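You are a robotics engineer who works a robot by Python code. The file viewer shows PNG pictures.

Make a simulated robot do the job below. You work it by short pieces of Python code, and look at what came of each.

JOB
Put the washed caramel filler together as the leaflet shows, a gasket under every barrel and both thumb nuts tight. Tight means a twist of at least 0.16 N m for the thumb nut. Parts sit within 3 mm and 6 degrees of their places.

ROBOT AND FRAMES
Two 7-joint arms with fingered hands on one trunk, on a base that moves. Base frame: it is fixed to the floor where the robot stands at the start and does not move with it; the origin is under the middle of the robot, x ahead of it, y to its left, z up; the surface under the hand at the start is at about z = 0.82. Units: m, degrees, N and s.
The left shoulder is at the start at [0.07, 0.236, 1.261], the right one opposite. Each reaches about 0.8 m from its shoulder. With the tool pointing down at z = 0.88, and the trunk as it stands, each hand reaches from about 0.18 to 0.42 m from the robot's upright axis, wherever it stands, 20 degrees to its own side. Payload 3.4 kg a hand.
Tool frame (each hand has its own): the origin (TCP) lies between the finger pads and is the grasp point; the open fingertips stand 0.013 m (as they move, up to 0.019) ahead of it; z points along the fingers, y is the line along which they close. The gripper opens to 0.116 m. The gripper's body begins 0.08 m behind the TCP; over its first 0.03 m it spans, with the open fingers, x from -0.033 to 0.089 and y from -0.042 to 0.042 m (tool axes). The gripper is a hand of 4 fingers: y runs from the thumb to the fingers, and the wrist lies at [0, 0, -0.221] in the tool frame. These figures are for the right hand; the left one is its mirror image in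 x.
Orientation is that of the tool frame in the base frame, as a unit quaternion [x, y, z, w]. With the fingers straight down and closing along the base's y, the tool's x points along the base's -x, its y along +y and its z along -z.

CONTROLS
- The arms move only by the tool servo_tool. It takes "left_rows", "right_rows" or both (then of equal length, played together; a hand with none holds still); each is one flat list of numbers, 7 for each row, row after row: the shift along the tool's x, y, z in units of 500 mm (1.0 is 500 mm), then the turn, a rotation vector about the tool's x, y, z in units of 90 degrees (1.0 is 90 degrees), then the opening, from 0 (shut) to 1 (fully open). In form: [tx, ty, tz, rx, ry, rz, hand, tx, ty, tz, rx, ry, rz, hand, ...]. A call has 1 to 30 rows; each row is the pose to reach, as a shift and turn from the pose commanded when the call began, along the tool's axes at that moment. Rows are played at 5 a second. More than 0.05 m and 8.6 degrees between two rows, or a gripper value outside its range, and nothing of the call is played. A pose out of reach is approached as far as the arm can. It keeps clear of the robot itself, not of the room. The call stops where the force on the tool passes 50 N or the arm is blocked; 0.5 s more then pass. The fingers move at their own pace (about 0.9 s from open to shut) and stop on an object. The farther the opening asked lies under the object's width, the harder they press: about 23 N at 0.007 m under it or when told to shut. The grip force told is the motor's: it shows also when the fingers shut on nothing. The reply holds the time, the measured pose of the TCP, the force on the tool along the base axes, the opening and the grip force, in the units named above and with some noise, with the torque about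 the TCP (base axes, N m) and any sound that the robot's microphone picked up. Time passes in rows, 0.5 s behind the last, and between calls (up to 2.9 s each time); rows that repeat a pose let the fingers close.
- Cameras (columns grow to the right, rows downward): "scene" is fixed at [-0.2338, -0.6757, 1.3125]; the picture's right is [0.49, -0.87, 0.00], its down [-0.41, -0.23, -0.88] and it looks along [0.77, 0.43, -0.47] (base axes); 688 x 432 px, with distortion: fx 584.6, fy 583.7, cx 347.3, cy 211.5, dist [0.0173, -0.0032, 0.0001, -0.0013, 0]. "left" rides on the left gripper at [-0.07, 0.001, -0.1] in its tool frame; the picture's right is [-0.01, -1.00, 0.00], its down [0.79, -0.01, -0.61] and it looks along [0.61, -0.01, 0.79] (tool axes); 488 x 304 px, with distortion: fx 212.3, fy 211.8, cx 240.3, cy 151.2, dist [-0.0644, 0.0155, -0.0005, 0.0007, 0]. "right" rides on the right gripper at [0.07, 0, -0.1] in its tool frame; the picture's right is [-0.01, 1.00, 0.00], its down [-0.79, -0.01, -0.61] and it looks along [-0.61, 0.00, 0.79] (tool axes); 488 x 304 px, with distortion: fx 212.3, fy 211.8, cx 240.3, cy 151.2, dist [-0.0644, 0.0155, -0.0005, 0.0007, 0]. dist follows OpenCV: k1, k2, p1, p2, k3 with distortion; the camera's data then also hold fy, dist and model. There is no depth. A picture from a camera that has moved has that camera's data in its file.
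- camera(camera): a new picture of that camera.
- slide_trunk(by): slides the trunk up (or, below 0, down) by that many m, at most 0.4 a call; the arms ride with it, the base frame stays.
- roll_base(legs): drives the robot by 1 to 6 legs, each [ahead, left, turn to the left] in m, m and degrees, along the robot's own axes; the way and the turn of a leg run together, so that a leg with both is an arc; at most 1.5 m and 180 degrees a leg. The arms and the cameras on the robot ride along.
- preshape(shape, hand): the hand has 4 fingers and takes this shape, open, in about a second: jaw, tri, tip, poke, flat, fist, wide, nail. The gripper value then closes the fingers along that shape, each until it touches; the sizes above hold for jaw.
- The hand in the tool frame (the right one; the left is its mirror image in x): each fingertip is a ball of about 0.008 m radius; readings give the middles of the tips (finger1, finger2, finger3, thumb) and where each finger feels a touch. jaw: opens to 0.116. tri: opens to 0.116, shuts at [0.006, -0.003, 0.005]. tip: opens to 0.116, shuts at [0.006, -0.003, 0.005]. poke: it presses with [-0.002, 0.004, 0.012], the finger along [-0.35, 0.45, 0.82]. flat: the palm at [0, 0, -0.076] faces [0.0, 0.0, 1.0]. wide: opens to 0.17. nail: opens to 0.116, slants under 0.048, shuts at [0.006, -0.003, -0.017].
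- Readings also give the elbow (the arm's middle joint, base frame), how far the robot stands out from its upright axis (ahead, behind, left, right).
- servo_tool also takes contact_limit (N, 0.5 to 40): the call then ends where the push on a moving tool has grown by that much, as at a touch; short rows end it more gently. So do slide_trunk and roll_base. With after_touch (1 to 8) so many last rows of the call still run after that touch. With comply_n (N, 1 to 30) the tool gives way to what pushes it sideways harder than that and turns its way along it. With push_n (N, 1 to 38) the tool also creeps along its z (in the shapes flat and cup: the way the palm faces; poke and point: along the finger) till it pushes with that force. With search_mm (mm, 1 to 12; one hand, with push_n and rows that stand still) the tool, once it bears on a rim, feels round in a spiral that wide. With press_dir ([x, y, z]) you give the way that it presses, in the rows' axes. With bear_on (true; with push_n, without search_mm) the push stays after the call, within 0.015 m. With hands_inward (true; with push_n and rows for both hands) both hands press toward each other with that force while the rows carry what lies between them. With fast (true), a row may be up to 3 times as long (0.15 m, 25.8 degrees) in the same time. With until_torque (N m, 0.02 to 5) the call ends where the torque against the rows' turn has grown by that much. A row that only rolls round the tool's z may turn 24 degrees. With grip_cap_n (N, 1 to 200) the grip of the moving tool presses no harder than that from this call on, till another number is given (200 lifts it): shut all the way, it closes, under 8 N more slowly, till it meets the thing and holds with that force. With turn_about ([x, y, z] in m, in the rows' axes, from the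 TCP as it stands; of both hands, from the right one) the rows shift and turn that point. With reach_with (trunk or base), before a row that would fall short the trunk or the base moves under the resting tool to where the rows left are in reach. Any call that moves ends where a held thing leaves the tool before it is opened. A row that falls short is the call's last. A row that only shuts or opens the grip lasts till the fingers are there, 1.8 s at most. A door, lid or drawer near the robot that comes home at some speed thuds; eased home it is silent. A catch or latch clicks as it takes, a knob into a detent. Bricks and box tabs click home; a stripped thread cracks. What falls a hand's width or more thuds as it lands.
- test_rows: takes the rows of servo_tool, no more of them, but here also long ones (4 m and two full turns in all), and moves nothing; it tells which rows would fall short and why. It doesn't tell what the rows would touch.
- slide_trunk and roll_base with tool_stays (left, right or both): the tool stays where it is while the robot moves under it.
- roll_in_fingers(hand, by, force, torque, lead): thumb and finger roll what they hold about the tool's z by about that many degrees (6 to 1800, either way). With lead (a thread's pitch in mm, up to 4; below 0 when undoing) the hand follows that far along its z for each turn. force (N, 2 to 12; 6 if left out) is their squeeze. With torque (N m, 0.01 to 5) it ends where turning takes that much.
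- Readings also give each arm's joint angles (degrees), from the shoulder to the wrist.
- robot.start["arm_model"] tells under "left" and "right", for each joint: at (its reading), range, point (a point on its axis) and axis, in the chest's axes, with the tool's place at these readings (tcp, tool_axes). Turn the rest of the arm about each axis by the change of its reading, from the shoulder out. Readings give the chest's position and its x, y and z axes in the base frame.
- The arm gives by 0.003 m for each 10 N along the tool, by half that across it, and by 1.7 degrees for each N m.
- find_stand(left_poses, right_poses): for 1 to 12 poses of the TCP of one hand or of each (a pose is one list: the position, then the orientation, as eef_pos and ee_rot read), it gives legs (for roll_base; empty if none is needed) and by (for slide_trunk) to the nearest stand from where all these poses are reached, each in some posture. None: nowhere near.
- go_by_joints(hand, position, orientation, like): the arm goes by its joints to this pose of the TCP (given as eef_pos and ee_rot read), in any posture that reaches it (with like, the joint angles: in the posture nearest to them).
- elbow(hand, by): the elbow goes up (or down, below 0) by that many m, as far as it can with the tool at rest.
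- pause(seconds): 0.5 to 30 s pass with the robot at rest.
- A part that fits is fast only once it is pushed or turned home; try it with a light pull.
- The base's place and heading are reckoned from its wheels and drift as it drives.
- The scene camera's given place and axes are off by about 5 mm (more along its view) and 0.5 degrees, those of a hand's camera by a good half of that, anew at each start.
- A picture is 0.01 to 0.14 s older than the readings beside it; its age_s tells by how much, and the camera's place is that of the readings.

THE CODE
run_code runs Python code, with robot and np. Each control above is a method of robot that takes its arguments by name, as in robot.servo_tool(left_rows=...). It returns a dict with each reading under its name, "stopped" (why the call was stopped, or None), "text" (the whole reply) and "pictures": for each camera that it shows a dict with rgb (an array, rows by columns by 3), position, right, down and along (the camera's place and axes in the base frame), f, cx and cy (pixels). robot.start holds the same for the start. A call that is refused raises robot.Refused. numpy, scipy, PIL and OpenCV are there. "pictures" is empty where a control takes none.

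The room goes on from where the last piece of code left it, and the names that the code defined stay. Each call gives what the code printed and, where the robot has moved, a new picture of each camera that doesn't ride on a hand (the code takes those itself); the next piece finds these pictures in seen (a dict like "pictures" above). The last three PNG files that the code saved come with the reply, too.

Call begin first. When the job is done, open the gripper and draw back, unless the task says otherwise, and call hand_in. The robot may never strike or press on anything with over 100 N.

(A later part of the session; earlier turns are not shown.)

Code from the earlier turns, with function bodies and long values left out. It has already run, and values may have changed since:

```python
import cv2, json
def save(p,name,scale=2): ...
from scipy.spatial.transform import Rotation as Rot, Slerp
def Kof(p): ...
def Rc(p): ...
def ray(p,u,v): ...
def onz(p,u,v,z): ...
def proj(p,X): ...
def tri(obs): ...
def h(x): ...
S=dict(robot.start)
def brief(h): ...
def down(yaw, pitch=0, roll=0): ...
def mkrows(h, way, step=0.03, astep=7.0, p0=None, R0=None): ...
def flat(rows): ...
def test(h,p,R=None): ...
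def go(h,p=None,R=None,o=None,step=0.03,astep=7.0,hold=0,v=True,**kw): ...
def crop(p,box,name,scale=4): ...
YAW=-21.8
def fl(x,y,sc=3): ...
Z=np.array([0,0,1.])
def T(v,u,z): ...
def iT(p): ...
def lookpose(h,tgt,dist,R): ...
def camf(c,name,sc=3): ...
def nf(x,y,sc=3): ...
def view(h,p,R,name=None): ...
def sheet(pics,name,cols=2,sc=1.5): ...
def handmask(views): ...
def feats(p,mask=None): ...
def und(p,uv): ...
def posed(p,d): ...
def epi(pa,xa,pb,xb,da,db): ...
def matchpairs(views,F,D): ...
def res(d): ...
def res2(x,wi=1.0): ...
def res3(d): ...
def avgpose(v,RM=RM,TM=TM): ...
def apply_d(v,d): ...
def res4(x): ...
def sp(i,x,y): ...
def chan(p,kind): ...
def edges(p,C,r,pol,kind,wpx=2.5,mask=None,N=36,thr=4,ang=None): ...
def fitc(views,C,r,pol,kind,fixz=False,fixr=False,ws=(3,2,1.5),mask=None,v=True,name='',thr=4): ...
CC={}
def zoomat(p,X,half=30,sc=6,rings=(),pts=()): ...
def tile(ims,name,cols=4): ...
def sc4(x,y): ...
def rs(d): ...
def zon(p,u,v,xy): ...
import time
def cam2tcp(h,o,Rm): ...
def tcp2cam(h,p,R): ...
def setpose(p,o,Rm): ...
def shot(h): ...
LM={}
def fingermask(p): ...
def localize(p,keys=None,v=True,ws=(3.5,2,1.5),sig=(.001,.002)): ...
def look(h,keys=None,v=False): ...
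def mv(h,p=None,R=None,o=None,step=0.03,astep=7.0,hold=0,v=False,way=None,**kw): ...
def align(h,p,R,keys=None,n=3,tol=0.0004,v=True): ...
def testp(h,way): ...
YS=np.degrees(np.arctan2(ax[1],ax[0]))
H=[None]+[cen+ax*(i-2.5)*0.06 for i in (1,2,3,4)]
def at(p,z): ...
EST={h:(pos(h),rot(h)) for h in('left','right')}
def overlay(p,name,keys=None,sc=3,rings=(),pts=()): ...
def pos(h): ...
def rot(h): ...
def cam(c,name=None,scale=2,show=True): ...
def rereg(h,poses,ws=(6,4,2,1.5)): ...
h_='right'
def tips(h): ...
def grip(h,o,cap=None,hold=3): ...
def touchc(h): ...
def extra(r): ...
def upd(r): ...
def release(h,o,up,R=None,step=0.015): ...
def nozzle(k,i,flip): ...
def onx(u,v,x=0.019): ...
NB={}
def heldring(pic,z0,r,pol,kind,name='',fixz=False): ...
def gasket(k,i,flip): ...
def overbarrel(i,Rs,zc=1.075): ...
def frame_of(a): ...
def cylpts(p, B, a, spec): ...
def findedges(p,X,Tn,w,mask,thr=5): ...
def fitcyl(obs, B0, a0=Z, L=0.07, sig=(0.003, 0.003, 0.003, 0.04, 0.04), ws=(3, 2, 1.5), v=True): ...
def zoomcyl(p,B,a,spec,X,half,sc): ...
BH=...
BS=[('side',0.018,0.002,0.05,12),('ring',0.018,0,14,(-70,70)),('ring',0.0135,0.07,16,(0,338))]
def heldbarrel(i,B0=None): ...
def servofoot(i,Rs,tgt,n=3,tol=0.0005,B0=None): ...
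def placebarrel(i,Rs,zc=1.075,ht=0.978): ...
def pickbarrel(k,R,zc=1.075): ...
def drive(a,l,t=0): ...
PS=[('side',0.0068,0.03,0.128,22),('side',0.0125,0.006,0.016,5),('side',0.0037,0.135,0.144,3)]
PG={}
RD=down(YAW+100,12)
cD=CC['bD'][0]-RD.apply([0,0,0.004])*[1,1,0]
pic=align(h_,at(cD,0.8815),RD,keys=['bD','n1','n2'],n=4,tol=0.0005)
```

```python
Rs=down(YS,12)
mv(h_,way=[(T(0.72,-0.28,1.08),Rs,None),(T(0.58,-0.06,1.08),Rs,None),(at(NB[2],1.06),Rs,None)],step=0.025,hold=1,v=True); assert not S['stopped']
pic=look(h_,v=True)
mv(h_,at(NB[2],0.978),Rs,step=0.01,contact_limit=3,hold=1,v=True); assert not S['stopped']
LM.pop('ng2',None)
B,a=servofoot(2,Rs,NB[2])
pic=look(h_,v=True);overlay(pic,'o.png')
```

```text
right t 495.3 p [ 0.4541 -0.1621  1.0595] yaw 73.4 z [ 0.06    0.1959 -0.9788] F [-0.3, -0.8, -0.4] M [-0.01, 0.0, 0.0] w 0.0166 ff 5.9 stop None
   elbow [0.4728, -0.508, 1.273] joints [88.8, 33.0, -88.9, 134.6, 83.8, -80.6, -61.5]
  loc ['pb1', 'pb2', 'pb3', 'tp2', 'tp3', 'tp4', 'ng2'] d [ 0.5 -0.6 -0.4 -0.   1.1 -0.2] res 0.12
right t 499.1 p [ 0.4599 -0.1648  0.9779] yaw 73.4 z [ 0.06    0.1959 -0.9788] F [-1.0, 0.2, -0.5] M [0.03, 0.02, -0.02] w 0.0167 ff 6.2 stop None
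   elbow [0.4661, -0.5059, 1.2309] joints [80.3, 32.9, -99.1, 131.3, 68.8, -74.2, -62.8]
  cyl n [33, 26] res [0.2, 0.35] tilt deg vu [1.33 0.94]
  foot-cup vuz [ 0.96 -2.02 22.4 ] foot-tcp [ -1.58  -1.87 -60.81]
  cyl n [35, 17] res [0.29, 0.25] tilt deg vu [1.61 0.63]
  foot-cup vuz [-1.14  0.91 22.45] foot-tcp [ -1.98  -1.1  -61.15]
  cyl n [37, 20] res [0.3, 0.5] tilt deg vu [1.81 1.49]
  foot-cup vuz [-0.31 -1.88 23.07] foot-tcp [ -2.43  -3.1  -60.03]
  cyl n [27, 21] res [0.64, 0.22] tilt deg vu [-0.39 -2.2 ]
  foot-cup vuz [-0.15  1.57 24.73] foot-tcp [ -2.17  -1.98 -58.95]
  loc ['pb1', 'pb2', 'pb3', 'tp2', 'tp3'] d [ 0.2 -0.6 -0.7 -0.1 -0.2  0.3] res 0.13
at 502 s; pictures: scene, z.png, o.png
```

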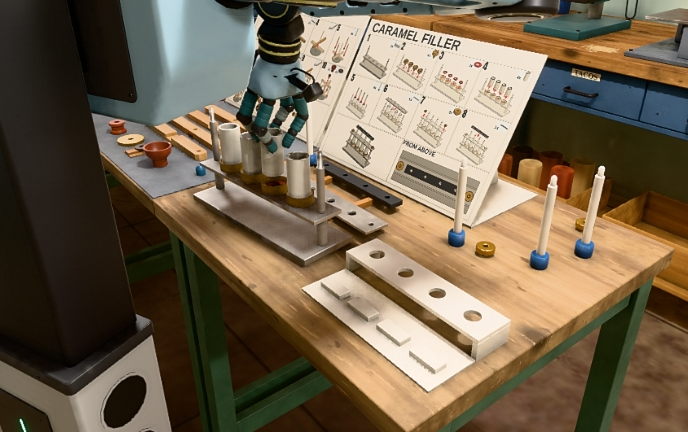

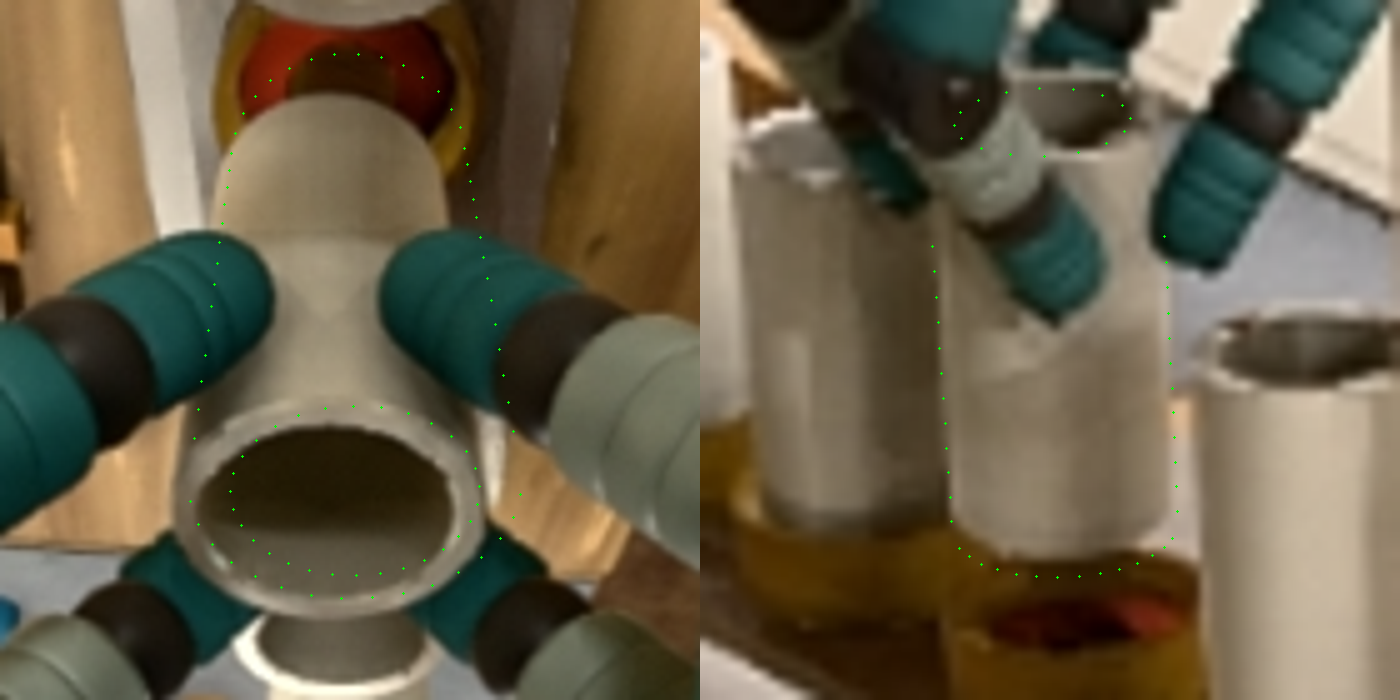

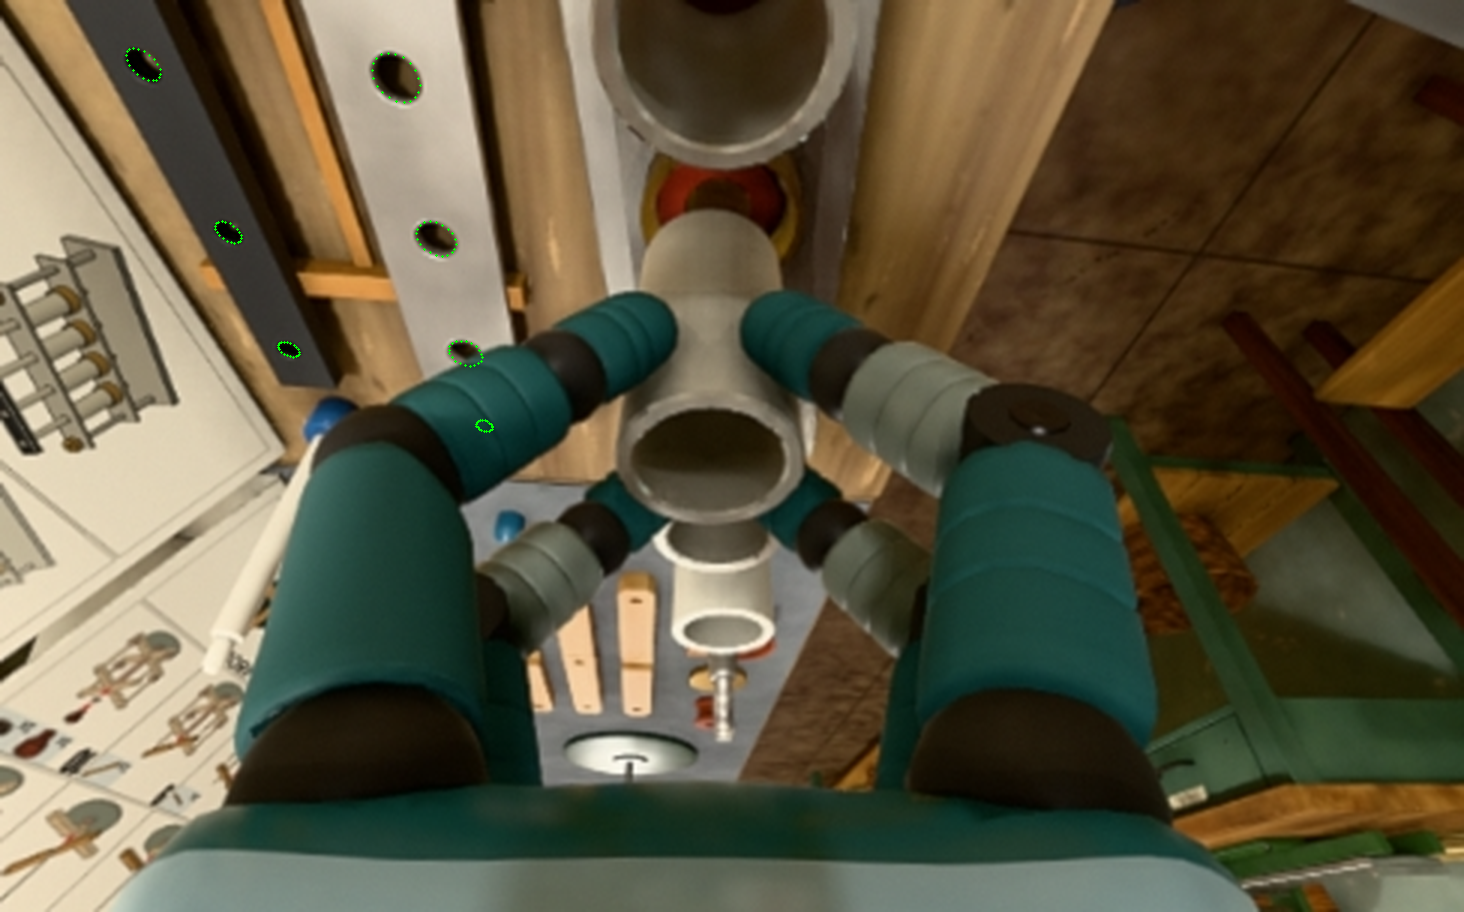

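```python
def gradimg(p):
    if 'grad' not in p:
        a=cv2.GaussianBlur(p['rgb'].astype(np.float32),(0,0),0.7);p['grad']=(cv2.Sobel(a,cv2.CV_32F,1,0)/8,cv2.Sobel(a,cv2.CV_32F,0,1)/8)
    return p['grad']
def cylscore(obs,B,a):
    sc=0
    for p,sp_ in obs:
        X,Tn=cylpts(p,B,a,sp_);uv=proj(p,X);t=proj(p,X+Tn*1e-4)-uv;t/=np.linalg.norm(t,axis=1,keepdims=True)
        gx,gy=gradimg(p)
        if 'fm' not in p: p['fm']=fingermask(p)
        mx=uv[:,0].astype(np.float32)[None];my=uv[:,1].astype(np.float32)[None]
        g=cv2.remap(gx,mx,my,cv2.INTER_LINEAR)[0]*t[:,1:2]-cv2.remap(gy,mx,my,cv2.INTER_LINEAR)[0]*t[:,0:1]
        m=cv2.remap(p['fm'].astype(np.float32),mx,my,cv2.INTER_LINEAR)[0]
        sc+=(np.minimum(np.linalg.norm(g,axis=1)/1.73,12)*m).sum()
    return sc
from scipy.optimize import minimize
def searchcyl(obs,top0,L,rng=(.004,.004,.003,.1,.1),n=1500,a0=Z):
    rs_=np.random.RandomState(0);e1,e2=frame_of(a0)
    def geo(x):
        a=a0+e1*x[3]+e2*x[4];a/=np.linalg.norm(a);return top0+x[:3]-a*L,a
    xs=rs_.uniform(-1,1,(n,5))*rng;sc=np.array([cylscore(obs,*geo(x)) for x in xs]);best=[]
    for j in np.argsort(-sc)[:5]:
        o=minimize(lambda y:-cylscore(obs,*geo(y*rng)),xs[j]/rng,method='Nelder-Mead',options={'maxfev':250,'initial_simplex':np.vstack([xs[j]/rng,xs[j]/rng+np.eye(5)*0.15])});best.append((o.fun,o.x*rng))
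    best.sort(key=lambda b:b[0]);return geo(best[0][1])
rng=np.array((.004,.004,.003,.1,.1))
t0=time.time()
pic=look(h_);s_=cam('scene',show=False)
B,a=searchcyl([(pic,BH),(s_,BS)],pic['tcp']+Z*0.01,0.07,rng)
B,a=fitcyl([(pic,BH),(s_,BS)],B,a,ws=(1.5,1.2))
print(time.time()-t0,'foot-cup vuz',np.round(iT(B-NB[2])*1000,2),'foot-tcp',np.round(iT(B-pic['tcp'])*1000,2))
tile([zoomcyl(pic,B,a,BH,B+a*0.045,70,5),zoomcyl(s_,B,a,BS,B+a*0.03,35,10)],'z.png')
```

```text
cyl n [45, 30] res [0.12, 0.14] tilt deg vu [-0.22 -5.2 ]
13.192647933959961 foot-cup vuz [ 2.29  7.8  25.85] foot-tcp [  0.27   4.22 -57.8 ]
at 502 s; pictures: z.png
```

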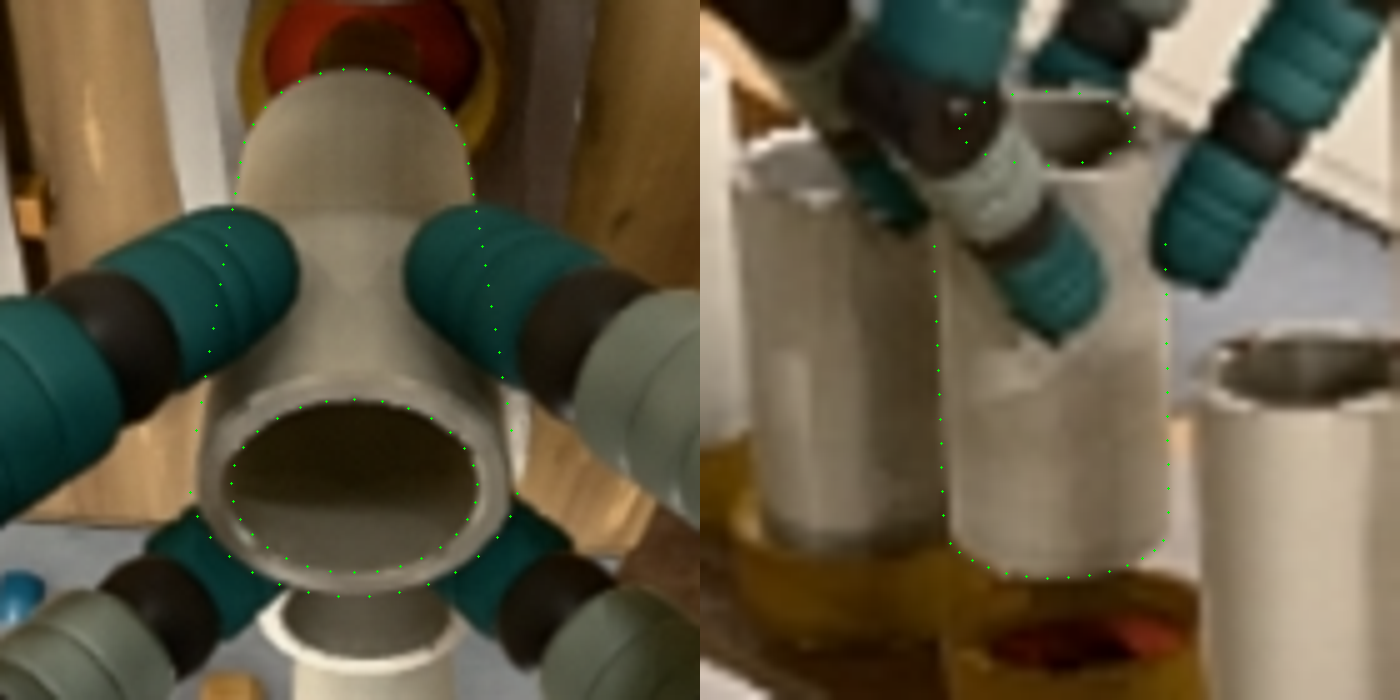

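```python
def rot_to(a,b):
    c=np.cross(a,b);s=np.linalg.norm(c);return Rot.from_rotvec(c/s*np.arctan2(s,a@b)) if s>1e-9 else Rot.identity()
def servocyl(h,B,a,tgt,specs,L,n=4,tol=0.0005,tilt=True,show=(0.045,0.03),sig=(.003,.003,.003,.04,.04),ws=(2,1.5,1.2)):
    for k in range(n+1):
        p0,R0=EST[h];Bt=R0.inv().apply(B-p0);at_=R0.inv().apply(a)
        e=tgt-B;ang=np.degrees(np.arccos(min(1,a[2])))
        if k>0:
            print('   foot err vuz',np.round(iT(e)*1000,2),'tilt %.1f'%ang)
            if (np.linalg.norm(e[:2])<tol and (ang<1.2 or not tilt)) or k==n: break
        Rn=(rot_to(a,Z)*R0) if (tilt and ang>0.8) else R0
        mv(h,tgt-Rn.apply(Bt),Rn,step=0.005,astep=3,hold=1,contact_limit=3); assert not S['stopped']
        pic=look(h);s_=cam('scene',show=False)
        obs=[(pic,specs[0]),(s_,specs[1])]
        B,a=fitcyl(obs,pic['tcp']+pic['R'].apply(Bt),pic['R'].apply(at_),L=L,ws=ws,sig=sig)
    tile([zoomcyl(pic,B,a,specs[0],B+a*show[0],70,5),zoomcyl(s_,B,a,specs[1],B+a*show[1],35,10)],'z.png')
    return B,a
B,a=servocyl(h_,B,a,at(NB[2],0.918),(BH,BS),0.07)
```

```text
cyl n [43, 31] res [0.15, 0.34] tilt deg vu [ 0.56 -0.5 ]
   foot err vuz [-0.14  0.77 -0.85] tilt 0.7
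  cyl n [43, 34] res [0.13, 0.25] tilt deg vu [ 0.57 -0.57]
   foot err vuz [0.45 0.15 0.41] tilt 0.8
at 504 s; pictures: scene, z.png
```

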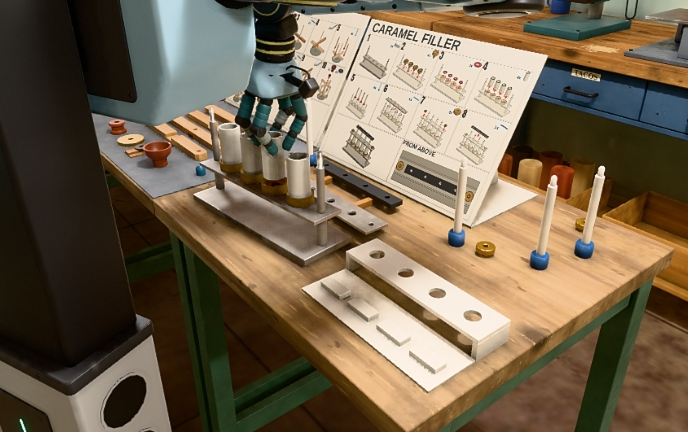

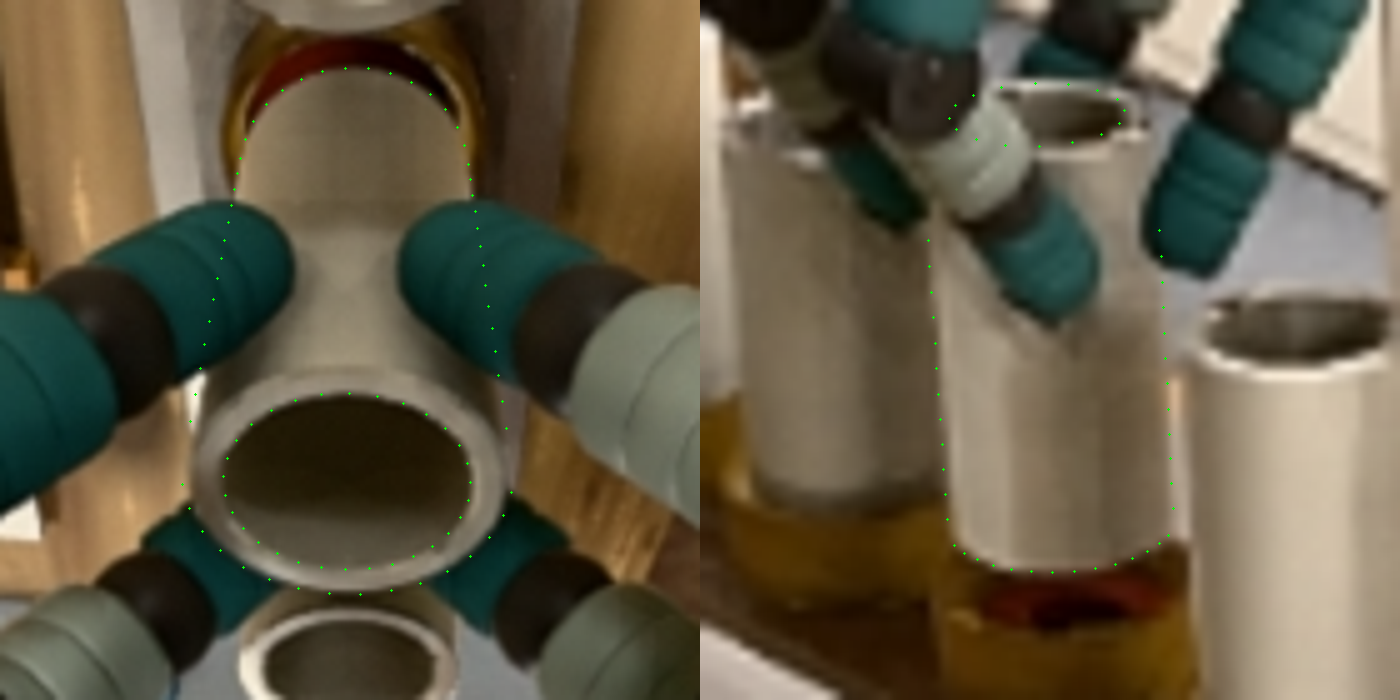

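```python
p0,R0=EST[h_];p0=p0.copy()
mv(h_,p0+(NB[2]-B)*[1,1,0]-Z*0.025,R0,step=0.002,contact_limit=3,v=True)
pic=look(h_);dz=(EST[h_][0]-p0)[2];print('foot z',B[2]+dz)
assert B[2]+dz<0.903
release(h_,0.36,1.06)
VT=[]
for p_,R_ in [(T(0.52,0.05,1.08),down(YS,-15)),(T(0.54,-0.03,1.08),down(YS,-10)),(T(0.58,0.03,1.08),down(YAW+20,-30)),(T(0.54,0.06,1.09),down(YAW-60,-15))]:
    mv(h_,p_,R_,o=0.9,hold=1); VT.append(look(h_,v=True))
BT={}
for i in (1,2,3,4):
    BT[i],r_=fitc(VT,at(NB[i],0.969),0.0135,1,'gray',name='top%d'%i,ws=(4,3,2,1.5)); print('   off nominal',np.round(iT(BT[i]-H[i])*1000,1))
sheet(VT,'v.png')
```

```text
>> stopped in row 12 (right hand): the force on the tool changed by as much as was asked; the commanded pose now lies on the row's line, as far along as the tool got
right t 507.3 p [ 0.4585 -0.1611  0.9574] yaw 73.3 z [ 0.0228  0.1165 -0.9929] F [-0.5, 0.9, -0.4] M [0.02, 0.0, 0.02] w 0.0162 ff 5.5 stop stopped in row 12 (right hand): the force on the tool changed by as much as was asked; the commanded pose now lies on the row's line, as far along as the tool got
   elbow [0.4761, -0.4868, 1.2208] joints [79.1, 28.4, -100.7, 126.5, 70.0, -76.6, -62.9]
foot z 0.9010671053115251
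  loc ['pb0', 'pb1', 'pb3', 'tp1', 'tp2', 'tp3', 'tp4', 'tp5'] d [-0.2 -0.7 -0.9  1.2 -0.1 -1.1] res 0.10
  loc ['pb0', 'pb1', 'pb2', 'tp0', 'tp1', 'tp2', 'tp3', 'tp4', 'tp5'] d [-0.1 -0.6 -0.4  0.2  0.3  0. ] res 0.11
  loc ['pb0', 'pb1', 'pb2', 'pb3', 'tp0', 'tp1', 'tp2', 'tp3', 'tp4', 'rk1', 'rk2', 'rk3', 'rk4', 'n2', 'n1'] d [-0.5 -0.2 -0.7  0.7  0.  -1.8] res 0.11
  loc ['pb0', 'pb1', 'pb2', 'pb3', 'tp0', 'tp1', 'tp2', 'tp3', 'tp4', 'tp5', 'rk1', 'rk2', 'n1'] d [ 0.   1.   1.1 -1.2 -0.5 -1.6] res 0.11
top1 vuz [ 0.4897 -0.0431  0.9702] d 0.0278 views 4 n 130 res 0.18
   off nominal [-0.5 -0.4 78.4]
top2 vuz [0.4852 0.0184 0.97  ] d 0.0277 views 4 n 144 res 0.20
   off nominal [ 0.5  1.3 78.3]
top3 vuz [0.4805 0.0771 0.97  ] d 0.0277 views 4 n 144 res 0.13
   off nominal [ 1.2  0.3 78.2]
top4 vuz [0.4739 0.1365 0.97  ] d 0.0278 views 4 n 126 res 0.21
   off nominal [ 0.  -0.1 78.2]
at 519 s; pictures: scene, v.png
```

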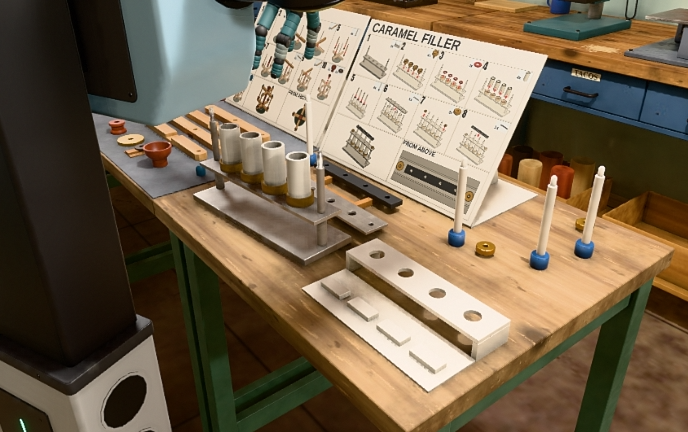

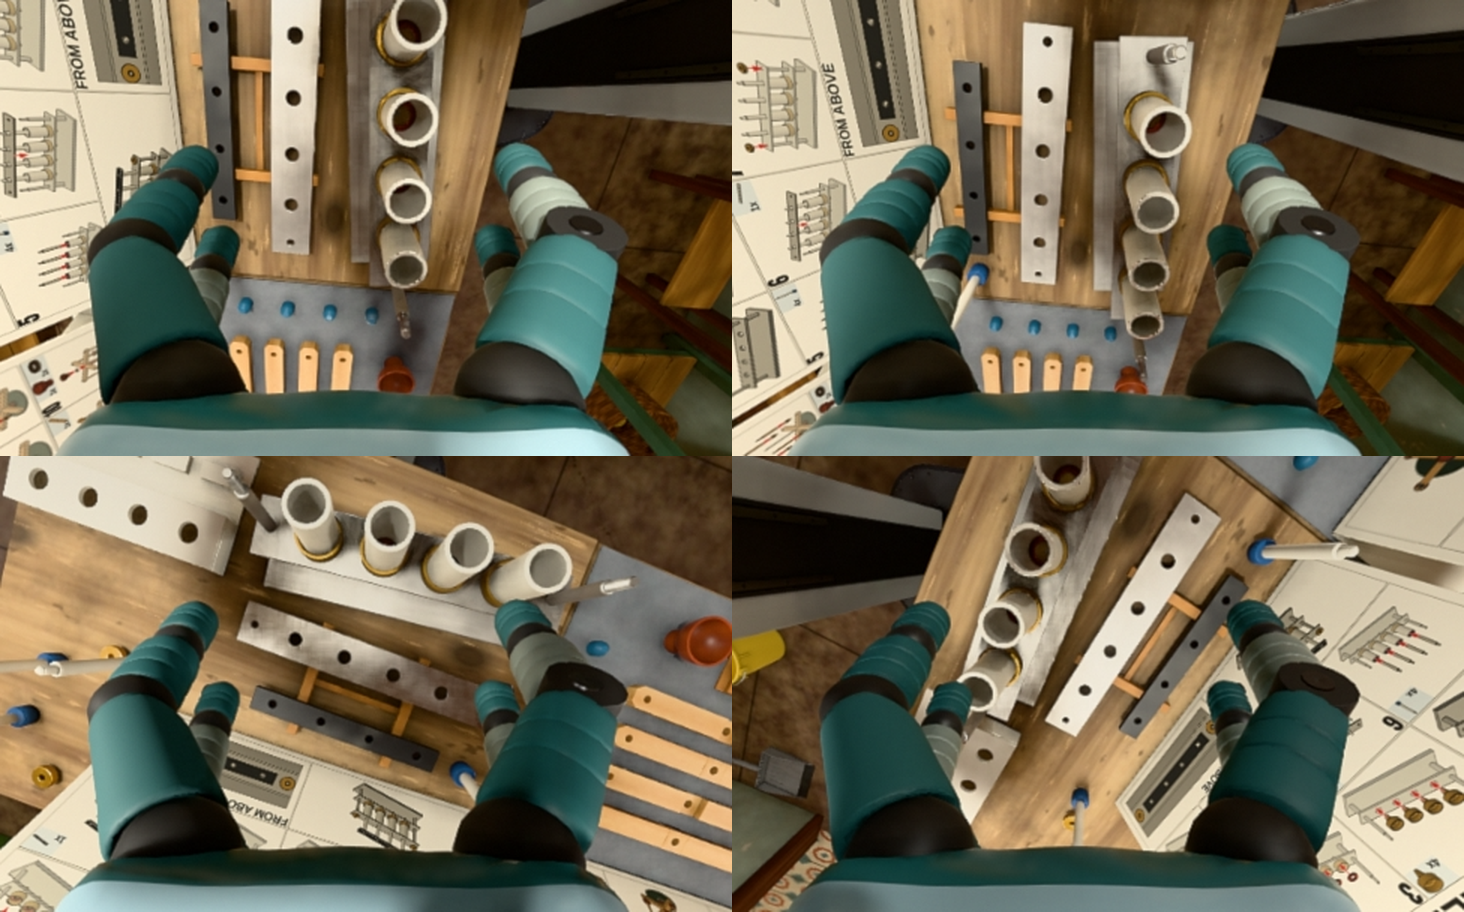

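```python
for i in (1,2,3,4): LM['bt%d'%i]=(at(BT[i],0.970),0.01385,1,'gray')
mv(h_,T(0.62,-0.15,1.08),down(YAW),o=0.33)
r=upd(robot.slide_trunk(by=0.06));extra(r);print(S['chest position'])
for k in EST: EST[k]=(pos(k),rot(k))
PINCH=np.array([0.019,0,0.004])
Rp=down(YAW)
def pinchpose(B,R,zg=0.941): return at(B,zg)-R.apply(PINCH)
q=pinchpose(PG['p2'],Rp)
testp(h_,[(at(q,1.05),Rp),(q,Rp),(at(q,1.13),Rp),(T(0.6,0.12,1.13),down(YS)),(pinchpose(BT[4],down(YS),1.125),down(YS)),(pinchpose(BT[4],down(YS),1.02),down(YS))])
mv(h_,way=[(at(q,1.06),Rp,None),(at(q,1.0),Rp,None)],hold=1,v=True)
def rodlook(B,ws=(3,2,1.5),spec=None):
    pic=look(h_);s_=cam('scene',show=False)
    B2,a=fitcyl([(pic,spec or PS),(s_,PS)],B,L=0.06,sig=(.002,.002,.0001,.002,.002),ws=ws)
    return B2,pic,s_
B,pic,s_=rodlook(PG['p2']);print(iT(B-PG['p2'])*1000)
tile([zoomcyl(pic,B,Z,PS,B+Z*0.1,90,4),zoomcyl(s_,B,Z,PS,B+Z*0.1,60,6)],'z.png')
```

```text
[0.1595, -0.1476, 1.3338]
16 every row is in reach
right t 526.7 p [ 0.5653 -0.5809  1.0008] yaw -21.8 z [ 0.0008  0.0039 -1.    ] F [0.0, -0.4, -0.3] M [0.03, 0.0, 0.0] w 0.0373 ff 0.1 stop None
   elbow [0.2848, -0.6499, 1.3313] joints [95.4, 82.9, -116.1, 102.7, 86.0, -69.4, -48.0]
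  cyl n [59, 54] res [0.1, 0.15] tilt deg vu [0.03 0.03]
[0.5584 0.2558 0.    ]
at 527 s; pictures: scene, z.png
```

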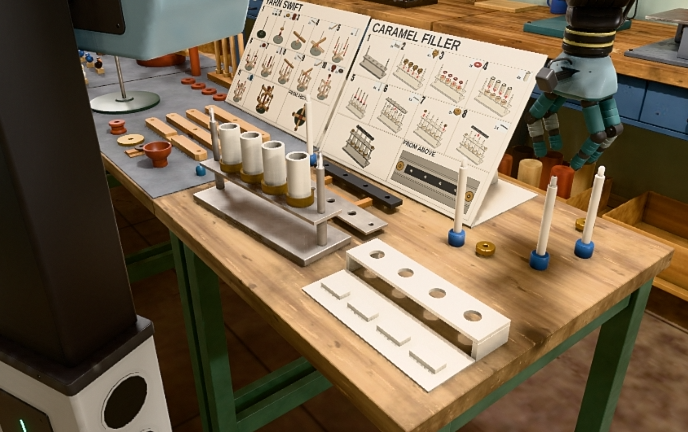

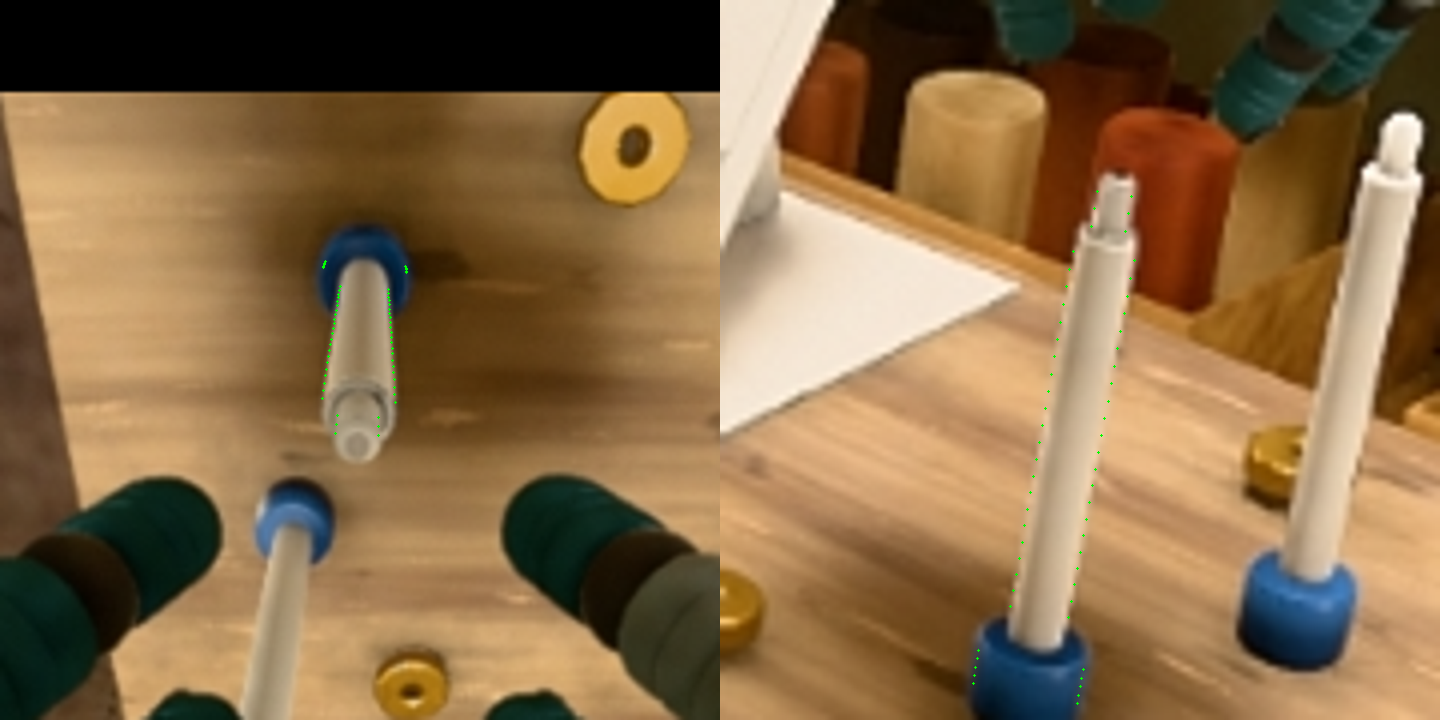

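```python
PH=[('side',0.0069,0.035,0.128,20),('ring',0.0132,0.004,16,(-85,85)),('side',0.0133,0.007,0.016,3),('side',0.0041,0.135,0.144,3)]
PS=[('side',0.0069,0.03,0.128,22),('side',0.0133,0.006,0.016,5),('side',0.0041,0.135,0.144,3),('ring',0.0125,0.0015,8,(-50,50))]
PG['p2']=(PG['p2']+B)/2
q=pinchpose(PG['p2'],Rp)
align(h_,at(q,0.99),Rp,n=2)
mv(h_,q,Rp,step=0.008,contact_limit=3,v=True)
pic=align(h_,q,Rp,n=3)
B,pic,s_=rodlook(PG['p2'],spec=PH);print(iT(B-PG['p2'])*1000,'in tool',pic['R'].inv().apply(at(B,0.941)-pic['tcp'])*1000)
im=zoomat(pic,at(B,0.92),90,4,rings=[(at(B,0.953),0.0069),(at(B,0.970),0.003),(at(B,0.825),0.0132)],pts=tips(h_))
tile([im,zoomcyl(s_,B,Z,PS,B+Z*0.08,60,6)],'z.png')
```

```text
align err mm [ -1.88  -0.04 -11.6 ] deg 0.16
  align err mm [-0.01 -0.96  0.91] deg 0.16
  align err mm [ 0.18  0.11 -0.32] deg 0.22
right t 530.5 p [ 0.5624 -0.582   0.9446] yaw -21.8 z [-0.0063 -0.0008 -1.    ] F [0.1, 0.1, -0.1] M [0.01, 0.0, 0.02] w 0.0373 ff 0.1 stop None
   elbow [0.3071, -0.6449, 1.3217] joints [88.0, 78.1, -118.3, 97.3, 85.3, -60.3, -47.8]
  align err mm [1.04 1.65 0.16] deg 0.39
  align err mm [ 0.35 -0.18  0.37] deg 0.17
  cyl n [65, 52] res [0.28, 0.2] tilt deg vu [0.09 0.06]
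[ 0.0417  0.0465 -0.0238] in tool [18.5657  0.0446  3.6147]
at 531 s; pictures: scene, z.png
```

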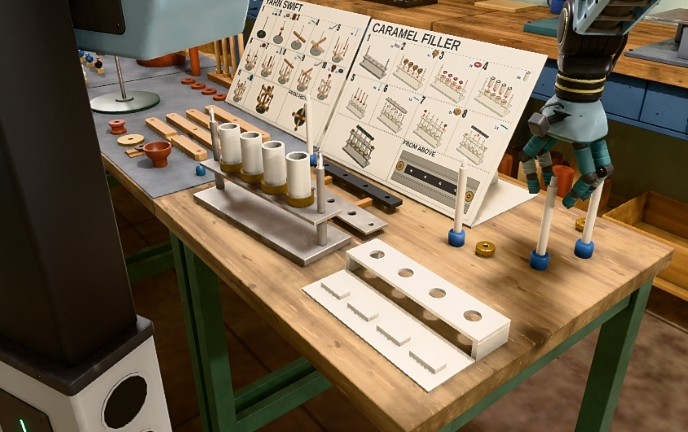

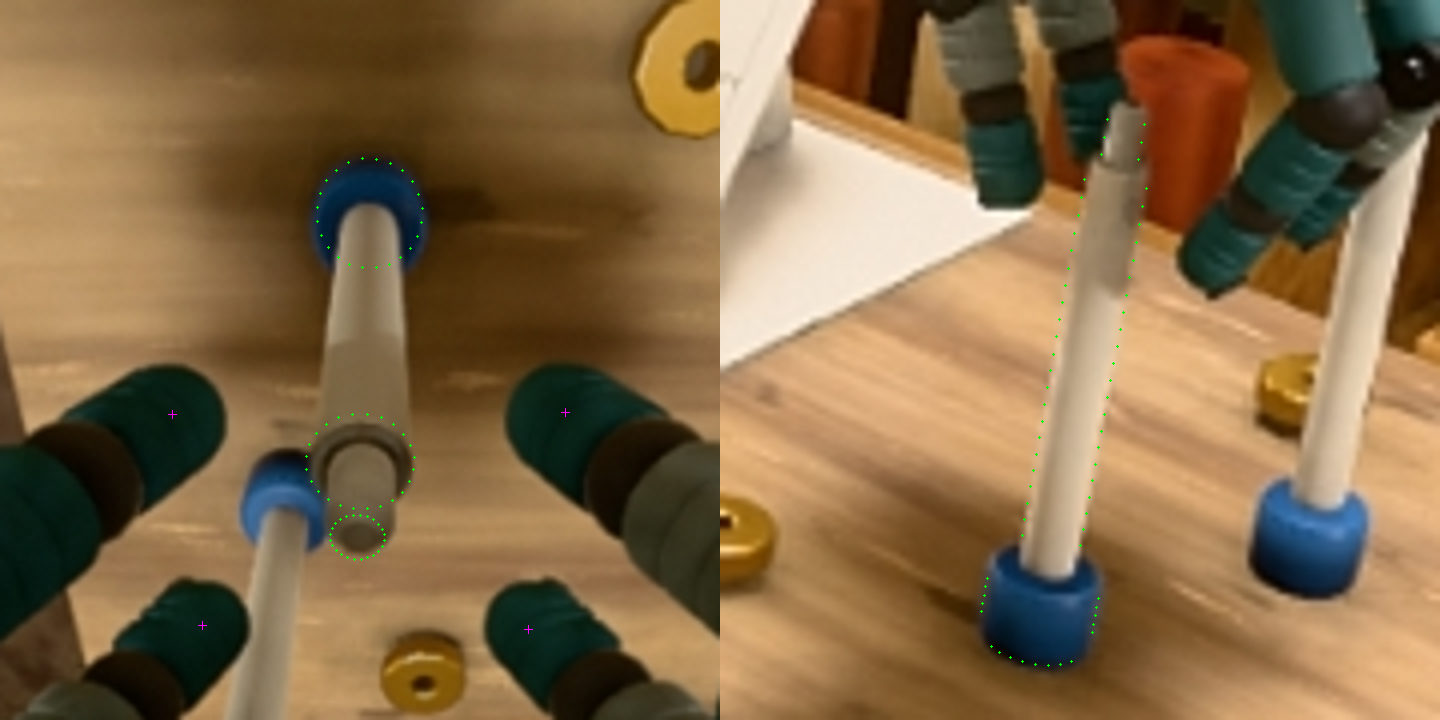

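```python
grip(h_,0.17,6,hold=1)
grip(h_,0.04,6);print(S.get('right_touch'))
assert len(S.get('right_touch',[]))>=2
mv(h_,q+Z*0.008,Rp,step=0.002,hold=2,v=True);print(S.get('right_touch'))
pic=look(h_);s_=cam('scene',show=False)
B,a=fitcyl([(pic,PH),(s_,PS)],PG['p2']+Z*0.008,L=0.12,sig=(.002,.002,.002,.04,.04),ws=(4,3,2,1.5))
print(iT(B-PG['p2'])*1000)
tile([zoomcyl(pic,B,a,PH,B+a*0.1,90,4),zoomcyl(s_,B,a,PS,B+Z*0.07,60,6)],'z.png')
```

```text
grip w 0.0191 ff 0.0 F [0.5, 0.4, -0.7] tips [[18.8, 15.5, 3.7], [-18.5, 17.0, 3.4], [-18.9, -16.4, 3.3], [17.8, -17.1, 5.1]]
  grip w 0.0096 ff 6.0 F [-0.2, -0.4, 0.3] tips [[19.5, 11.3, 3.8], [-19.0, 7.1, 2.3], [-18.5, -5.8, 1.3], [18.9, -12.2, 3.6]]
[[0.0199, 0.0065, 0.0038], None, None, [0.0189, -0.0061, 0.004]]
right t 535.6 p [ 0.5635 -0.5827  0.9537] yaw -22.2 z [ 0.0035 -0.0027 -1.    ] F [0.1, -0.9, -0.8] M [0.02, -0.01, -0.04] w 0.0096 ff 5.3 stop None
   elbow [0.3007, -0.6466, 1.3217] joints [88.7, 79.1, -117.5, 98.7, 84.6, -61.4, -46.8]
[[0.0205, 0.0062, 0.0036], None, None, [0.0188, -0.0052, 0.0034]]
  cyl n [54, 43] res [0.23, 0.19] tilt deg vu [-0.6   1.17]
[ 1.6878 -2.9141  8.1648]
at 536 s; pictures: scene, z.png
```

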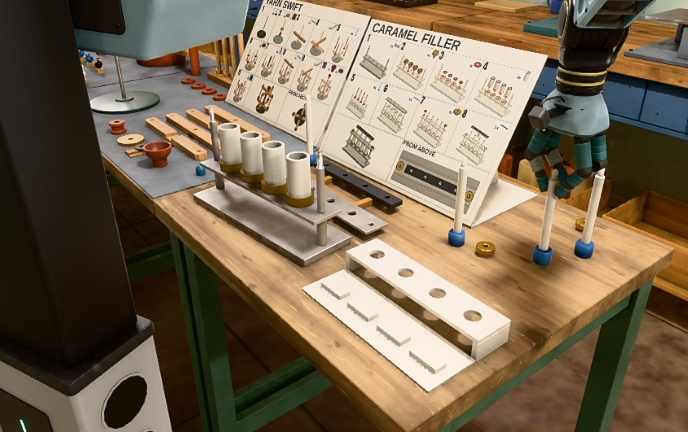

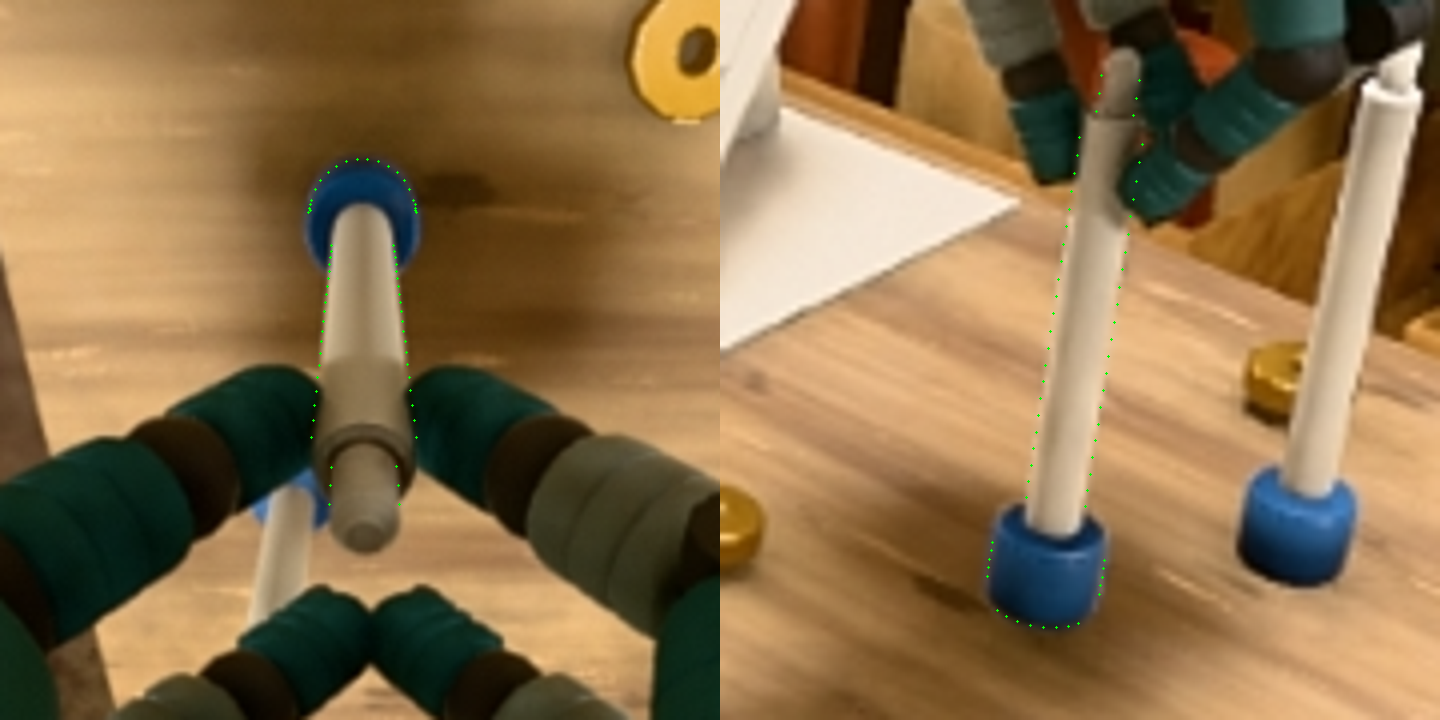

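```python
def ntouch(h): return sum(t is not None for t in (S.get(h+'_touch') or []))
PH=[('side',0.0066,0.035,0.128,20),('ring',0.0134,0.004,16,(-85,85)),('side',0.0136,0.007,0.016,3),('side',0.0041,0.135,0.144,3)]
PS=[('side',0.0066,0.03,0.105,18),('side',0.0136,0.006,0.016,5),('ring',0.0125,0.0015,8,(-50,50))]
def carryplunger(i,B,a,Rs,via):
    p0,R0=EST[h_];Bt=R0.inv().apply(B-p0);at_=R0.inv().apply(a)
    tg=at(BT[i],1.005)-Rs.apply(Bt)
    mv(h_,way=[(at(p0,tg[2]),R0,None)]+[(at(w,tg[2]),Rs,None) for w in via]+[(tg,Rs,None),(tg-Z*0.02,Rs,None)],step=0.022,astep=5,hold=3,v=True); assert not S['stopped'] and ntouch(h_)>=2
    print(S.get('right_touch'))
    LM.pop('bt%d'%i,None)
    pic=look(h_);s_=cam('scene',show=False);obs=[(pic,PH),(s_,PS)]
    B,a=fitcyl(obs,pic['tcp']+pic['R'].apply(Bt),pic['R'].apply(at_),L=0.12,sig=(.002,.002,.002,.04,.04),ws=(4,3,2,1.5))
    print('  foot-bore',iT(B-BT[i])*1000)
    tile([zoomcyl(pic,B,a,PH,B+a*0.06,70,5),zoomcyl(s_,B,a,PS,B+Z*0.04,50,7)],'z0.png')
    return B,a
B,a=carryplunger(4,B,a,down(YS),[T(0.60,0.05,0)])
```

```text
right t 545.1 p [ 0.4932 -0.0277  1.1099] yaw 73.5 z [-0.0032 -0.0024 -1.    ] F [0.1, -0.7, -0.8] M [0.05, 0.01, 0.0] w 0.0077 ff 5.8 stop None
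   elbow [0.4925, -0.3283, 1.3797] joints [99.7, -5.4, -98.6, 91.9, 99.5, -80.3, -67.9]
[[0.0192, 0.0058, 0.0052], None, None, [0.019, -0.0075, 0.0054]]
  cyl n [47, 46] res [0.29, 0.28] tilt deg vu [ 1.94 -0.9 ]
  foot-bore [-8.0926  0.4246 16.7641]
at 545 s; pictures: scene, z0.png
```

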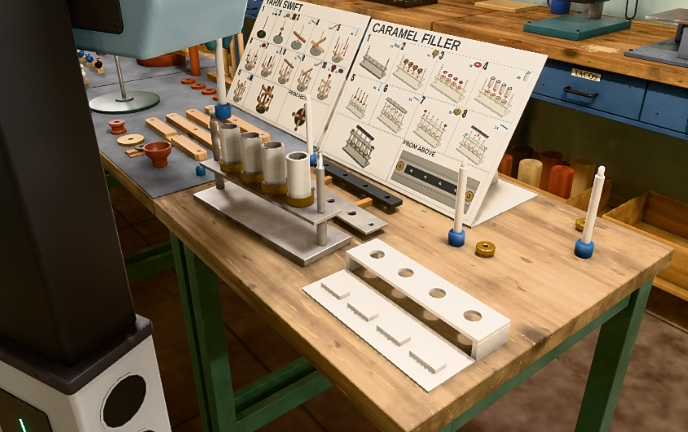

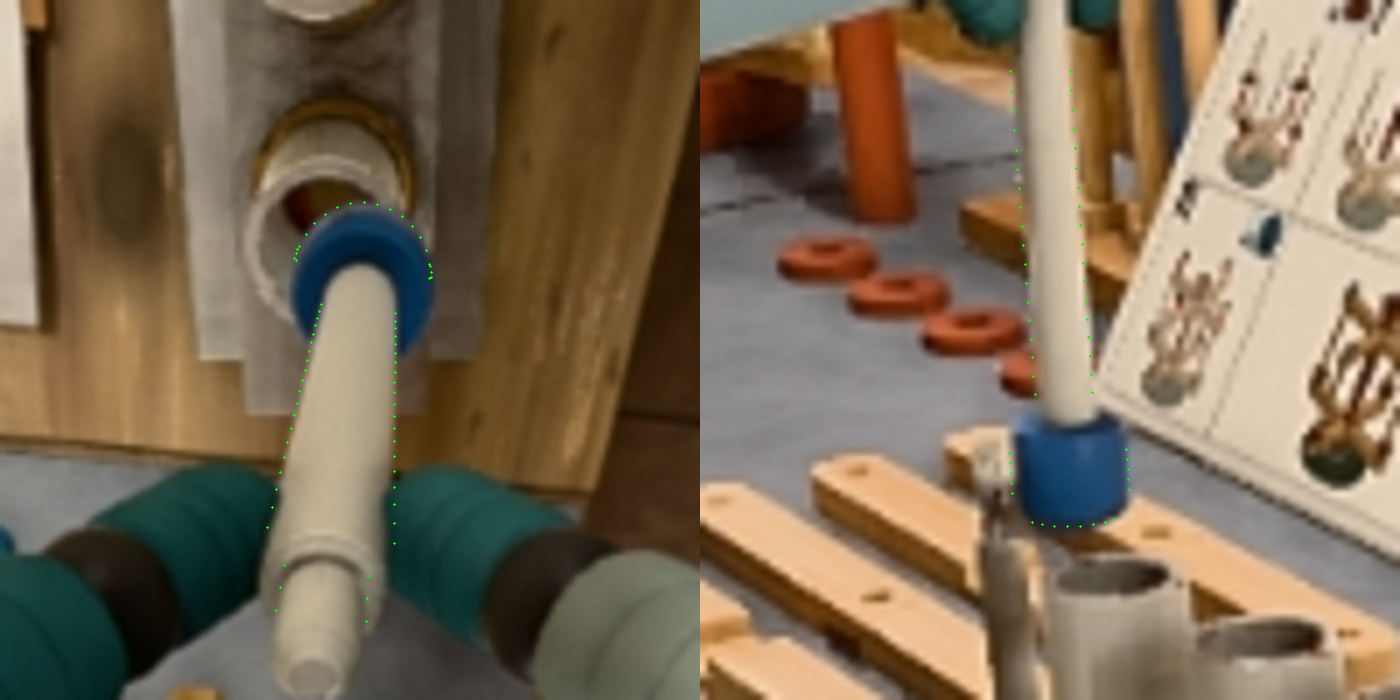

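```python
def measplunger(B,a,search=True,show='z0.png'):
    pic=look(h_);s_=cam('scene',show=False);obs=[(pic,PH),(s_,PS)]
    if search: B,a=searchcyl(obs,B+a*0.12,0.12,np.array((.0025,.0025,.002,.04,.04)),n=500,a0=a)
    B,a=fitcyl(obs,B,a,L=0.12,sig=(.002,.002,.002,.04,.04),ws=(2,1.5,1.2))
    tile([zoomcyl(pic,B,a,PH,B+a*0.06,70,5),zoomcyl(s_,B,a,PS,B+Z*0.04,50,7)],show)
    return B,a
B,a=measplunger(B,a);print(iT(B-BT[4])*1000)
B,a=servocyl(h_,B,a,at(BT[4],0.976),(PH,PS),0.12,show=(0.05,0.02),sig=(.002,.002,.002,.04,.04),ws=(3,2,1.5,1.2))
print(S.get('right_touch'))
```

```text
cyl n [46, 44] res [0.3, 0.22] tilt deg vu [ 1.66 -1.48]
[-7.9359  0.5248 16.9055]
  cyl n [47, 29] res [0.32, 0.23] tilt deg vu [0.19 2.29]
   foot err vuz [-0.22  4.44 -0.59] tilt 2.3
  cyl n [43, 38] res [0.26, 0.13] tilt deg vu [ 0.68 -1.89]
   foot err vuz [ 1.21 -2.18  0.07] tilt 2.0
  cyl n [50, 35] res [0.21, 0.21] tilt deg vu [-0.2  -0.68]
   foot err vuz [ 0.16 -0.71  0.6 ] tilt 0.7
  cyl n [41, 27] res [0.22, 0.11] tilt deg vu [ 0.24 -0.42]
   foot err vuz [0.01 0.02 0.35] tilt 0.5
[[0.0184, 0.0061, 0.0053], None, None, [0.0187, -0.0069, 0.0053]]
at 548 s; pictures: scene, z0.png, z.png
```

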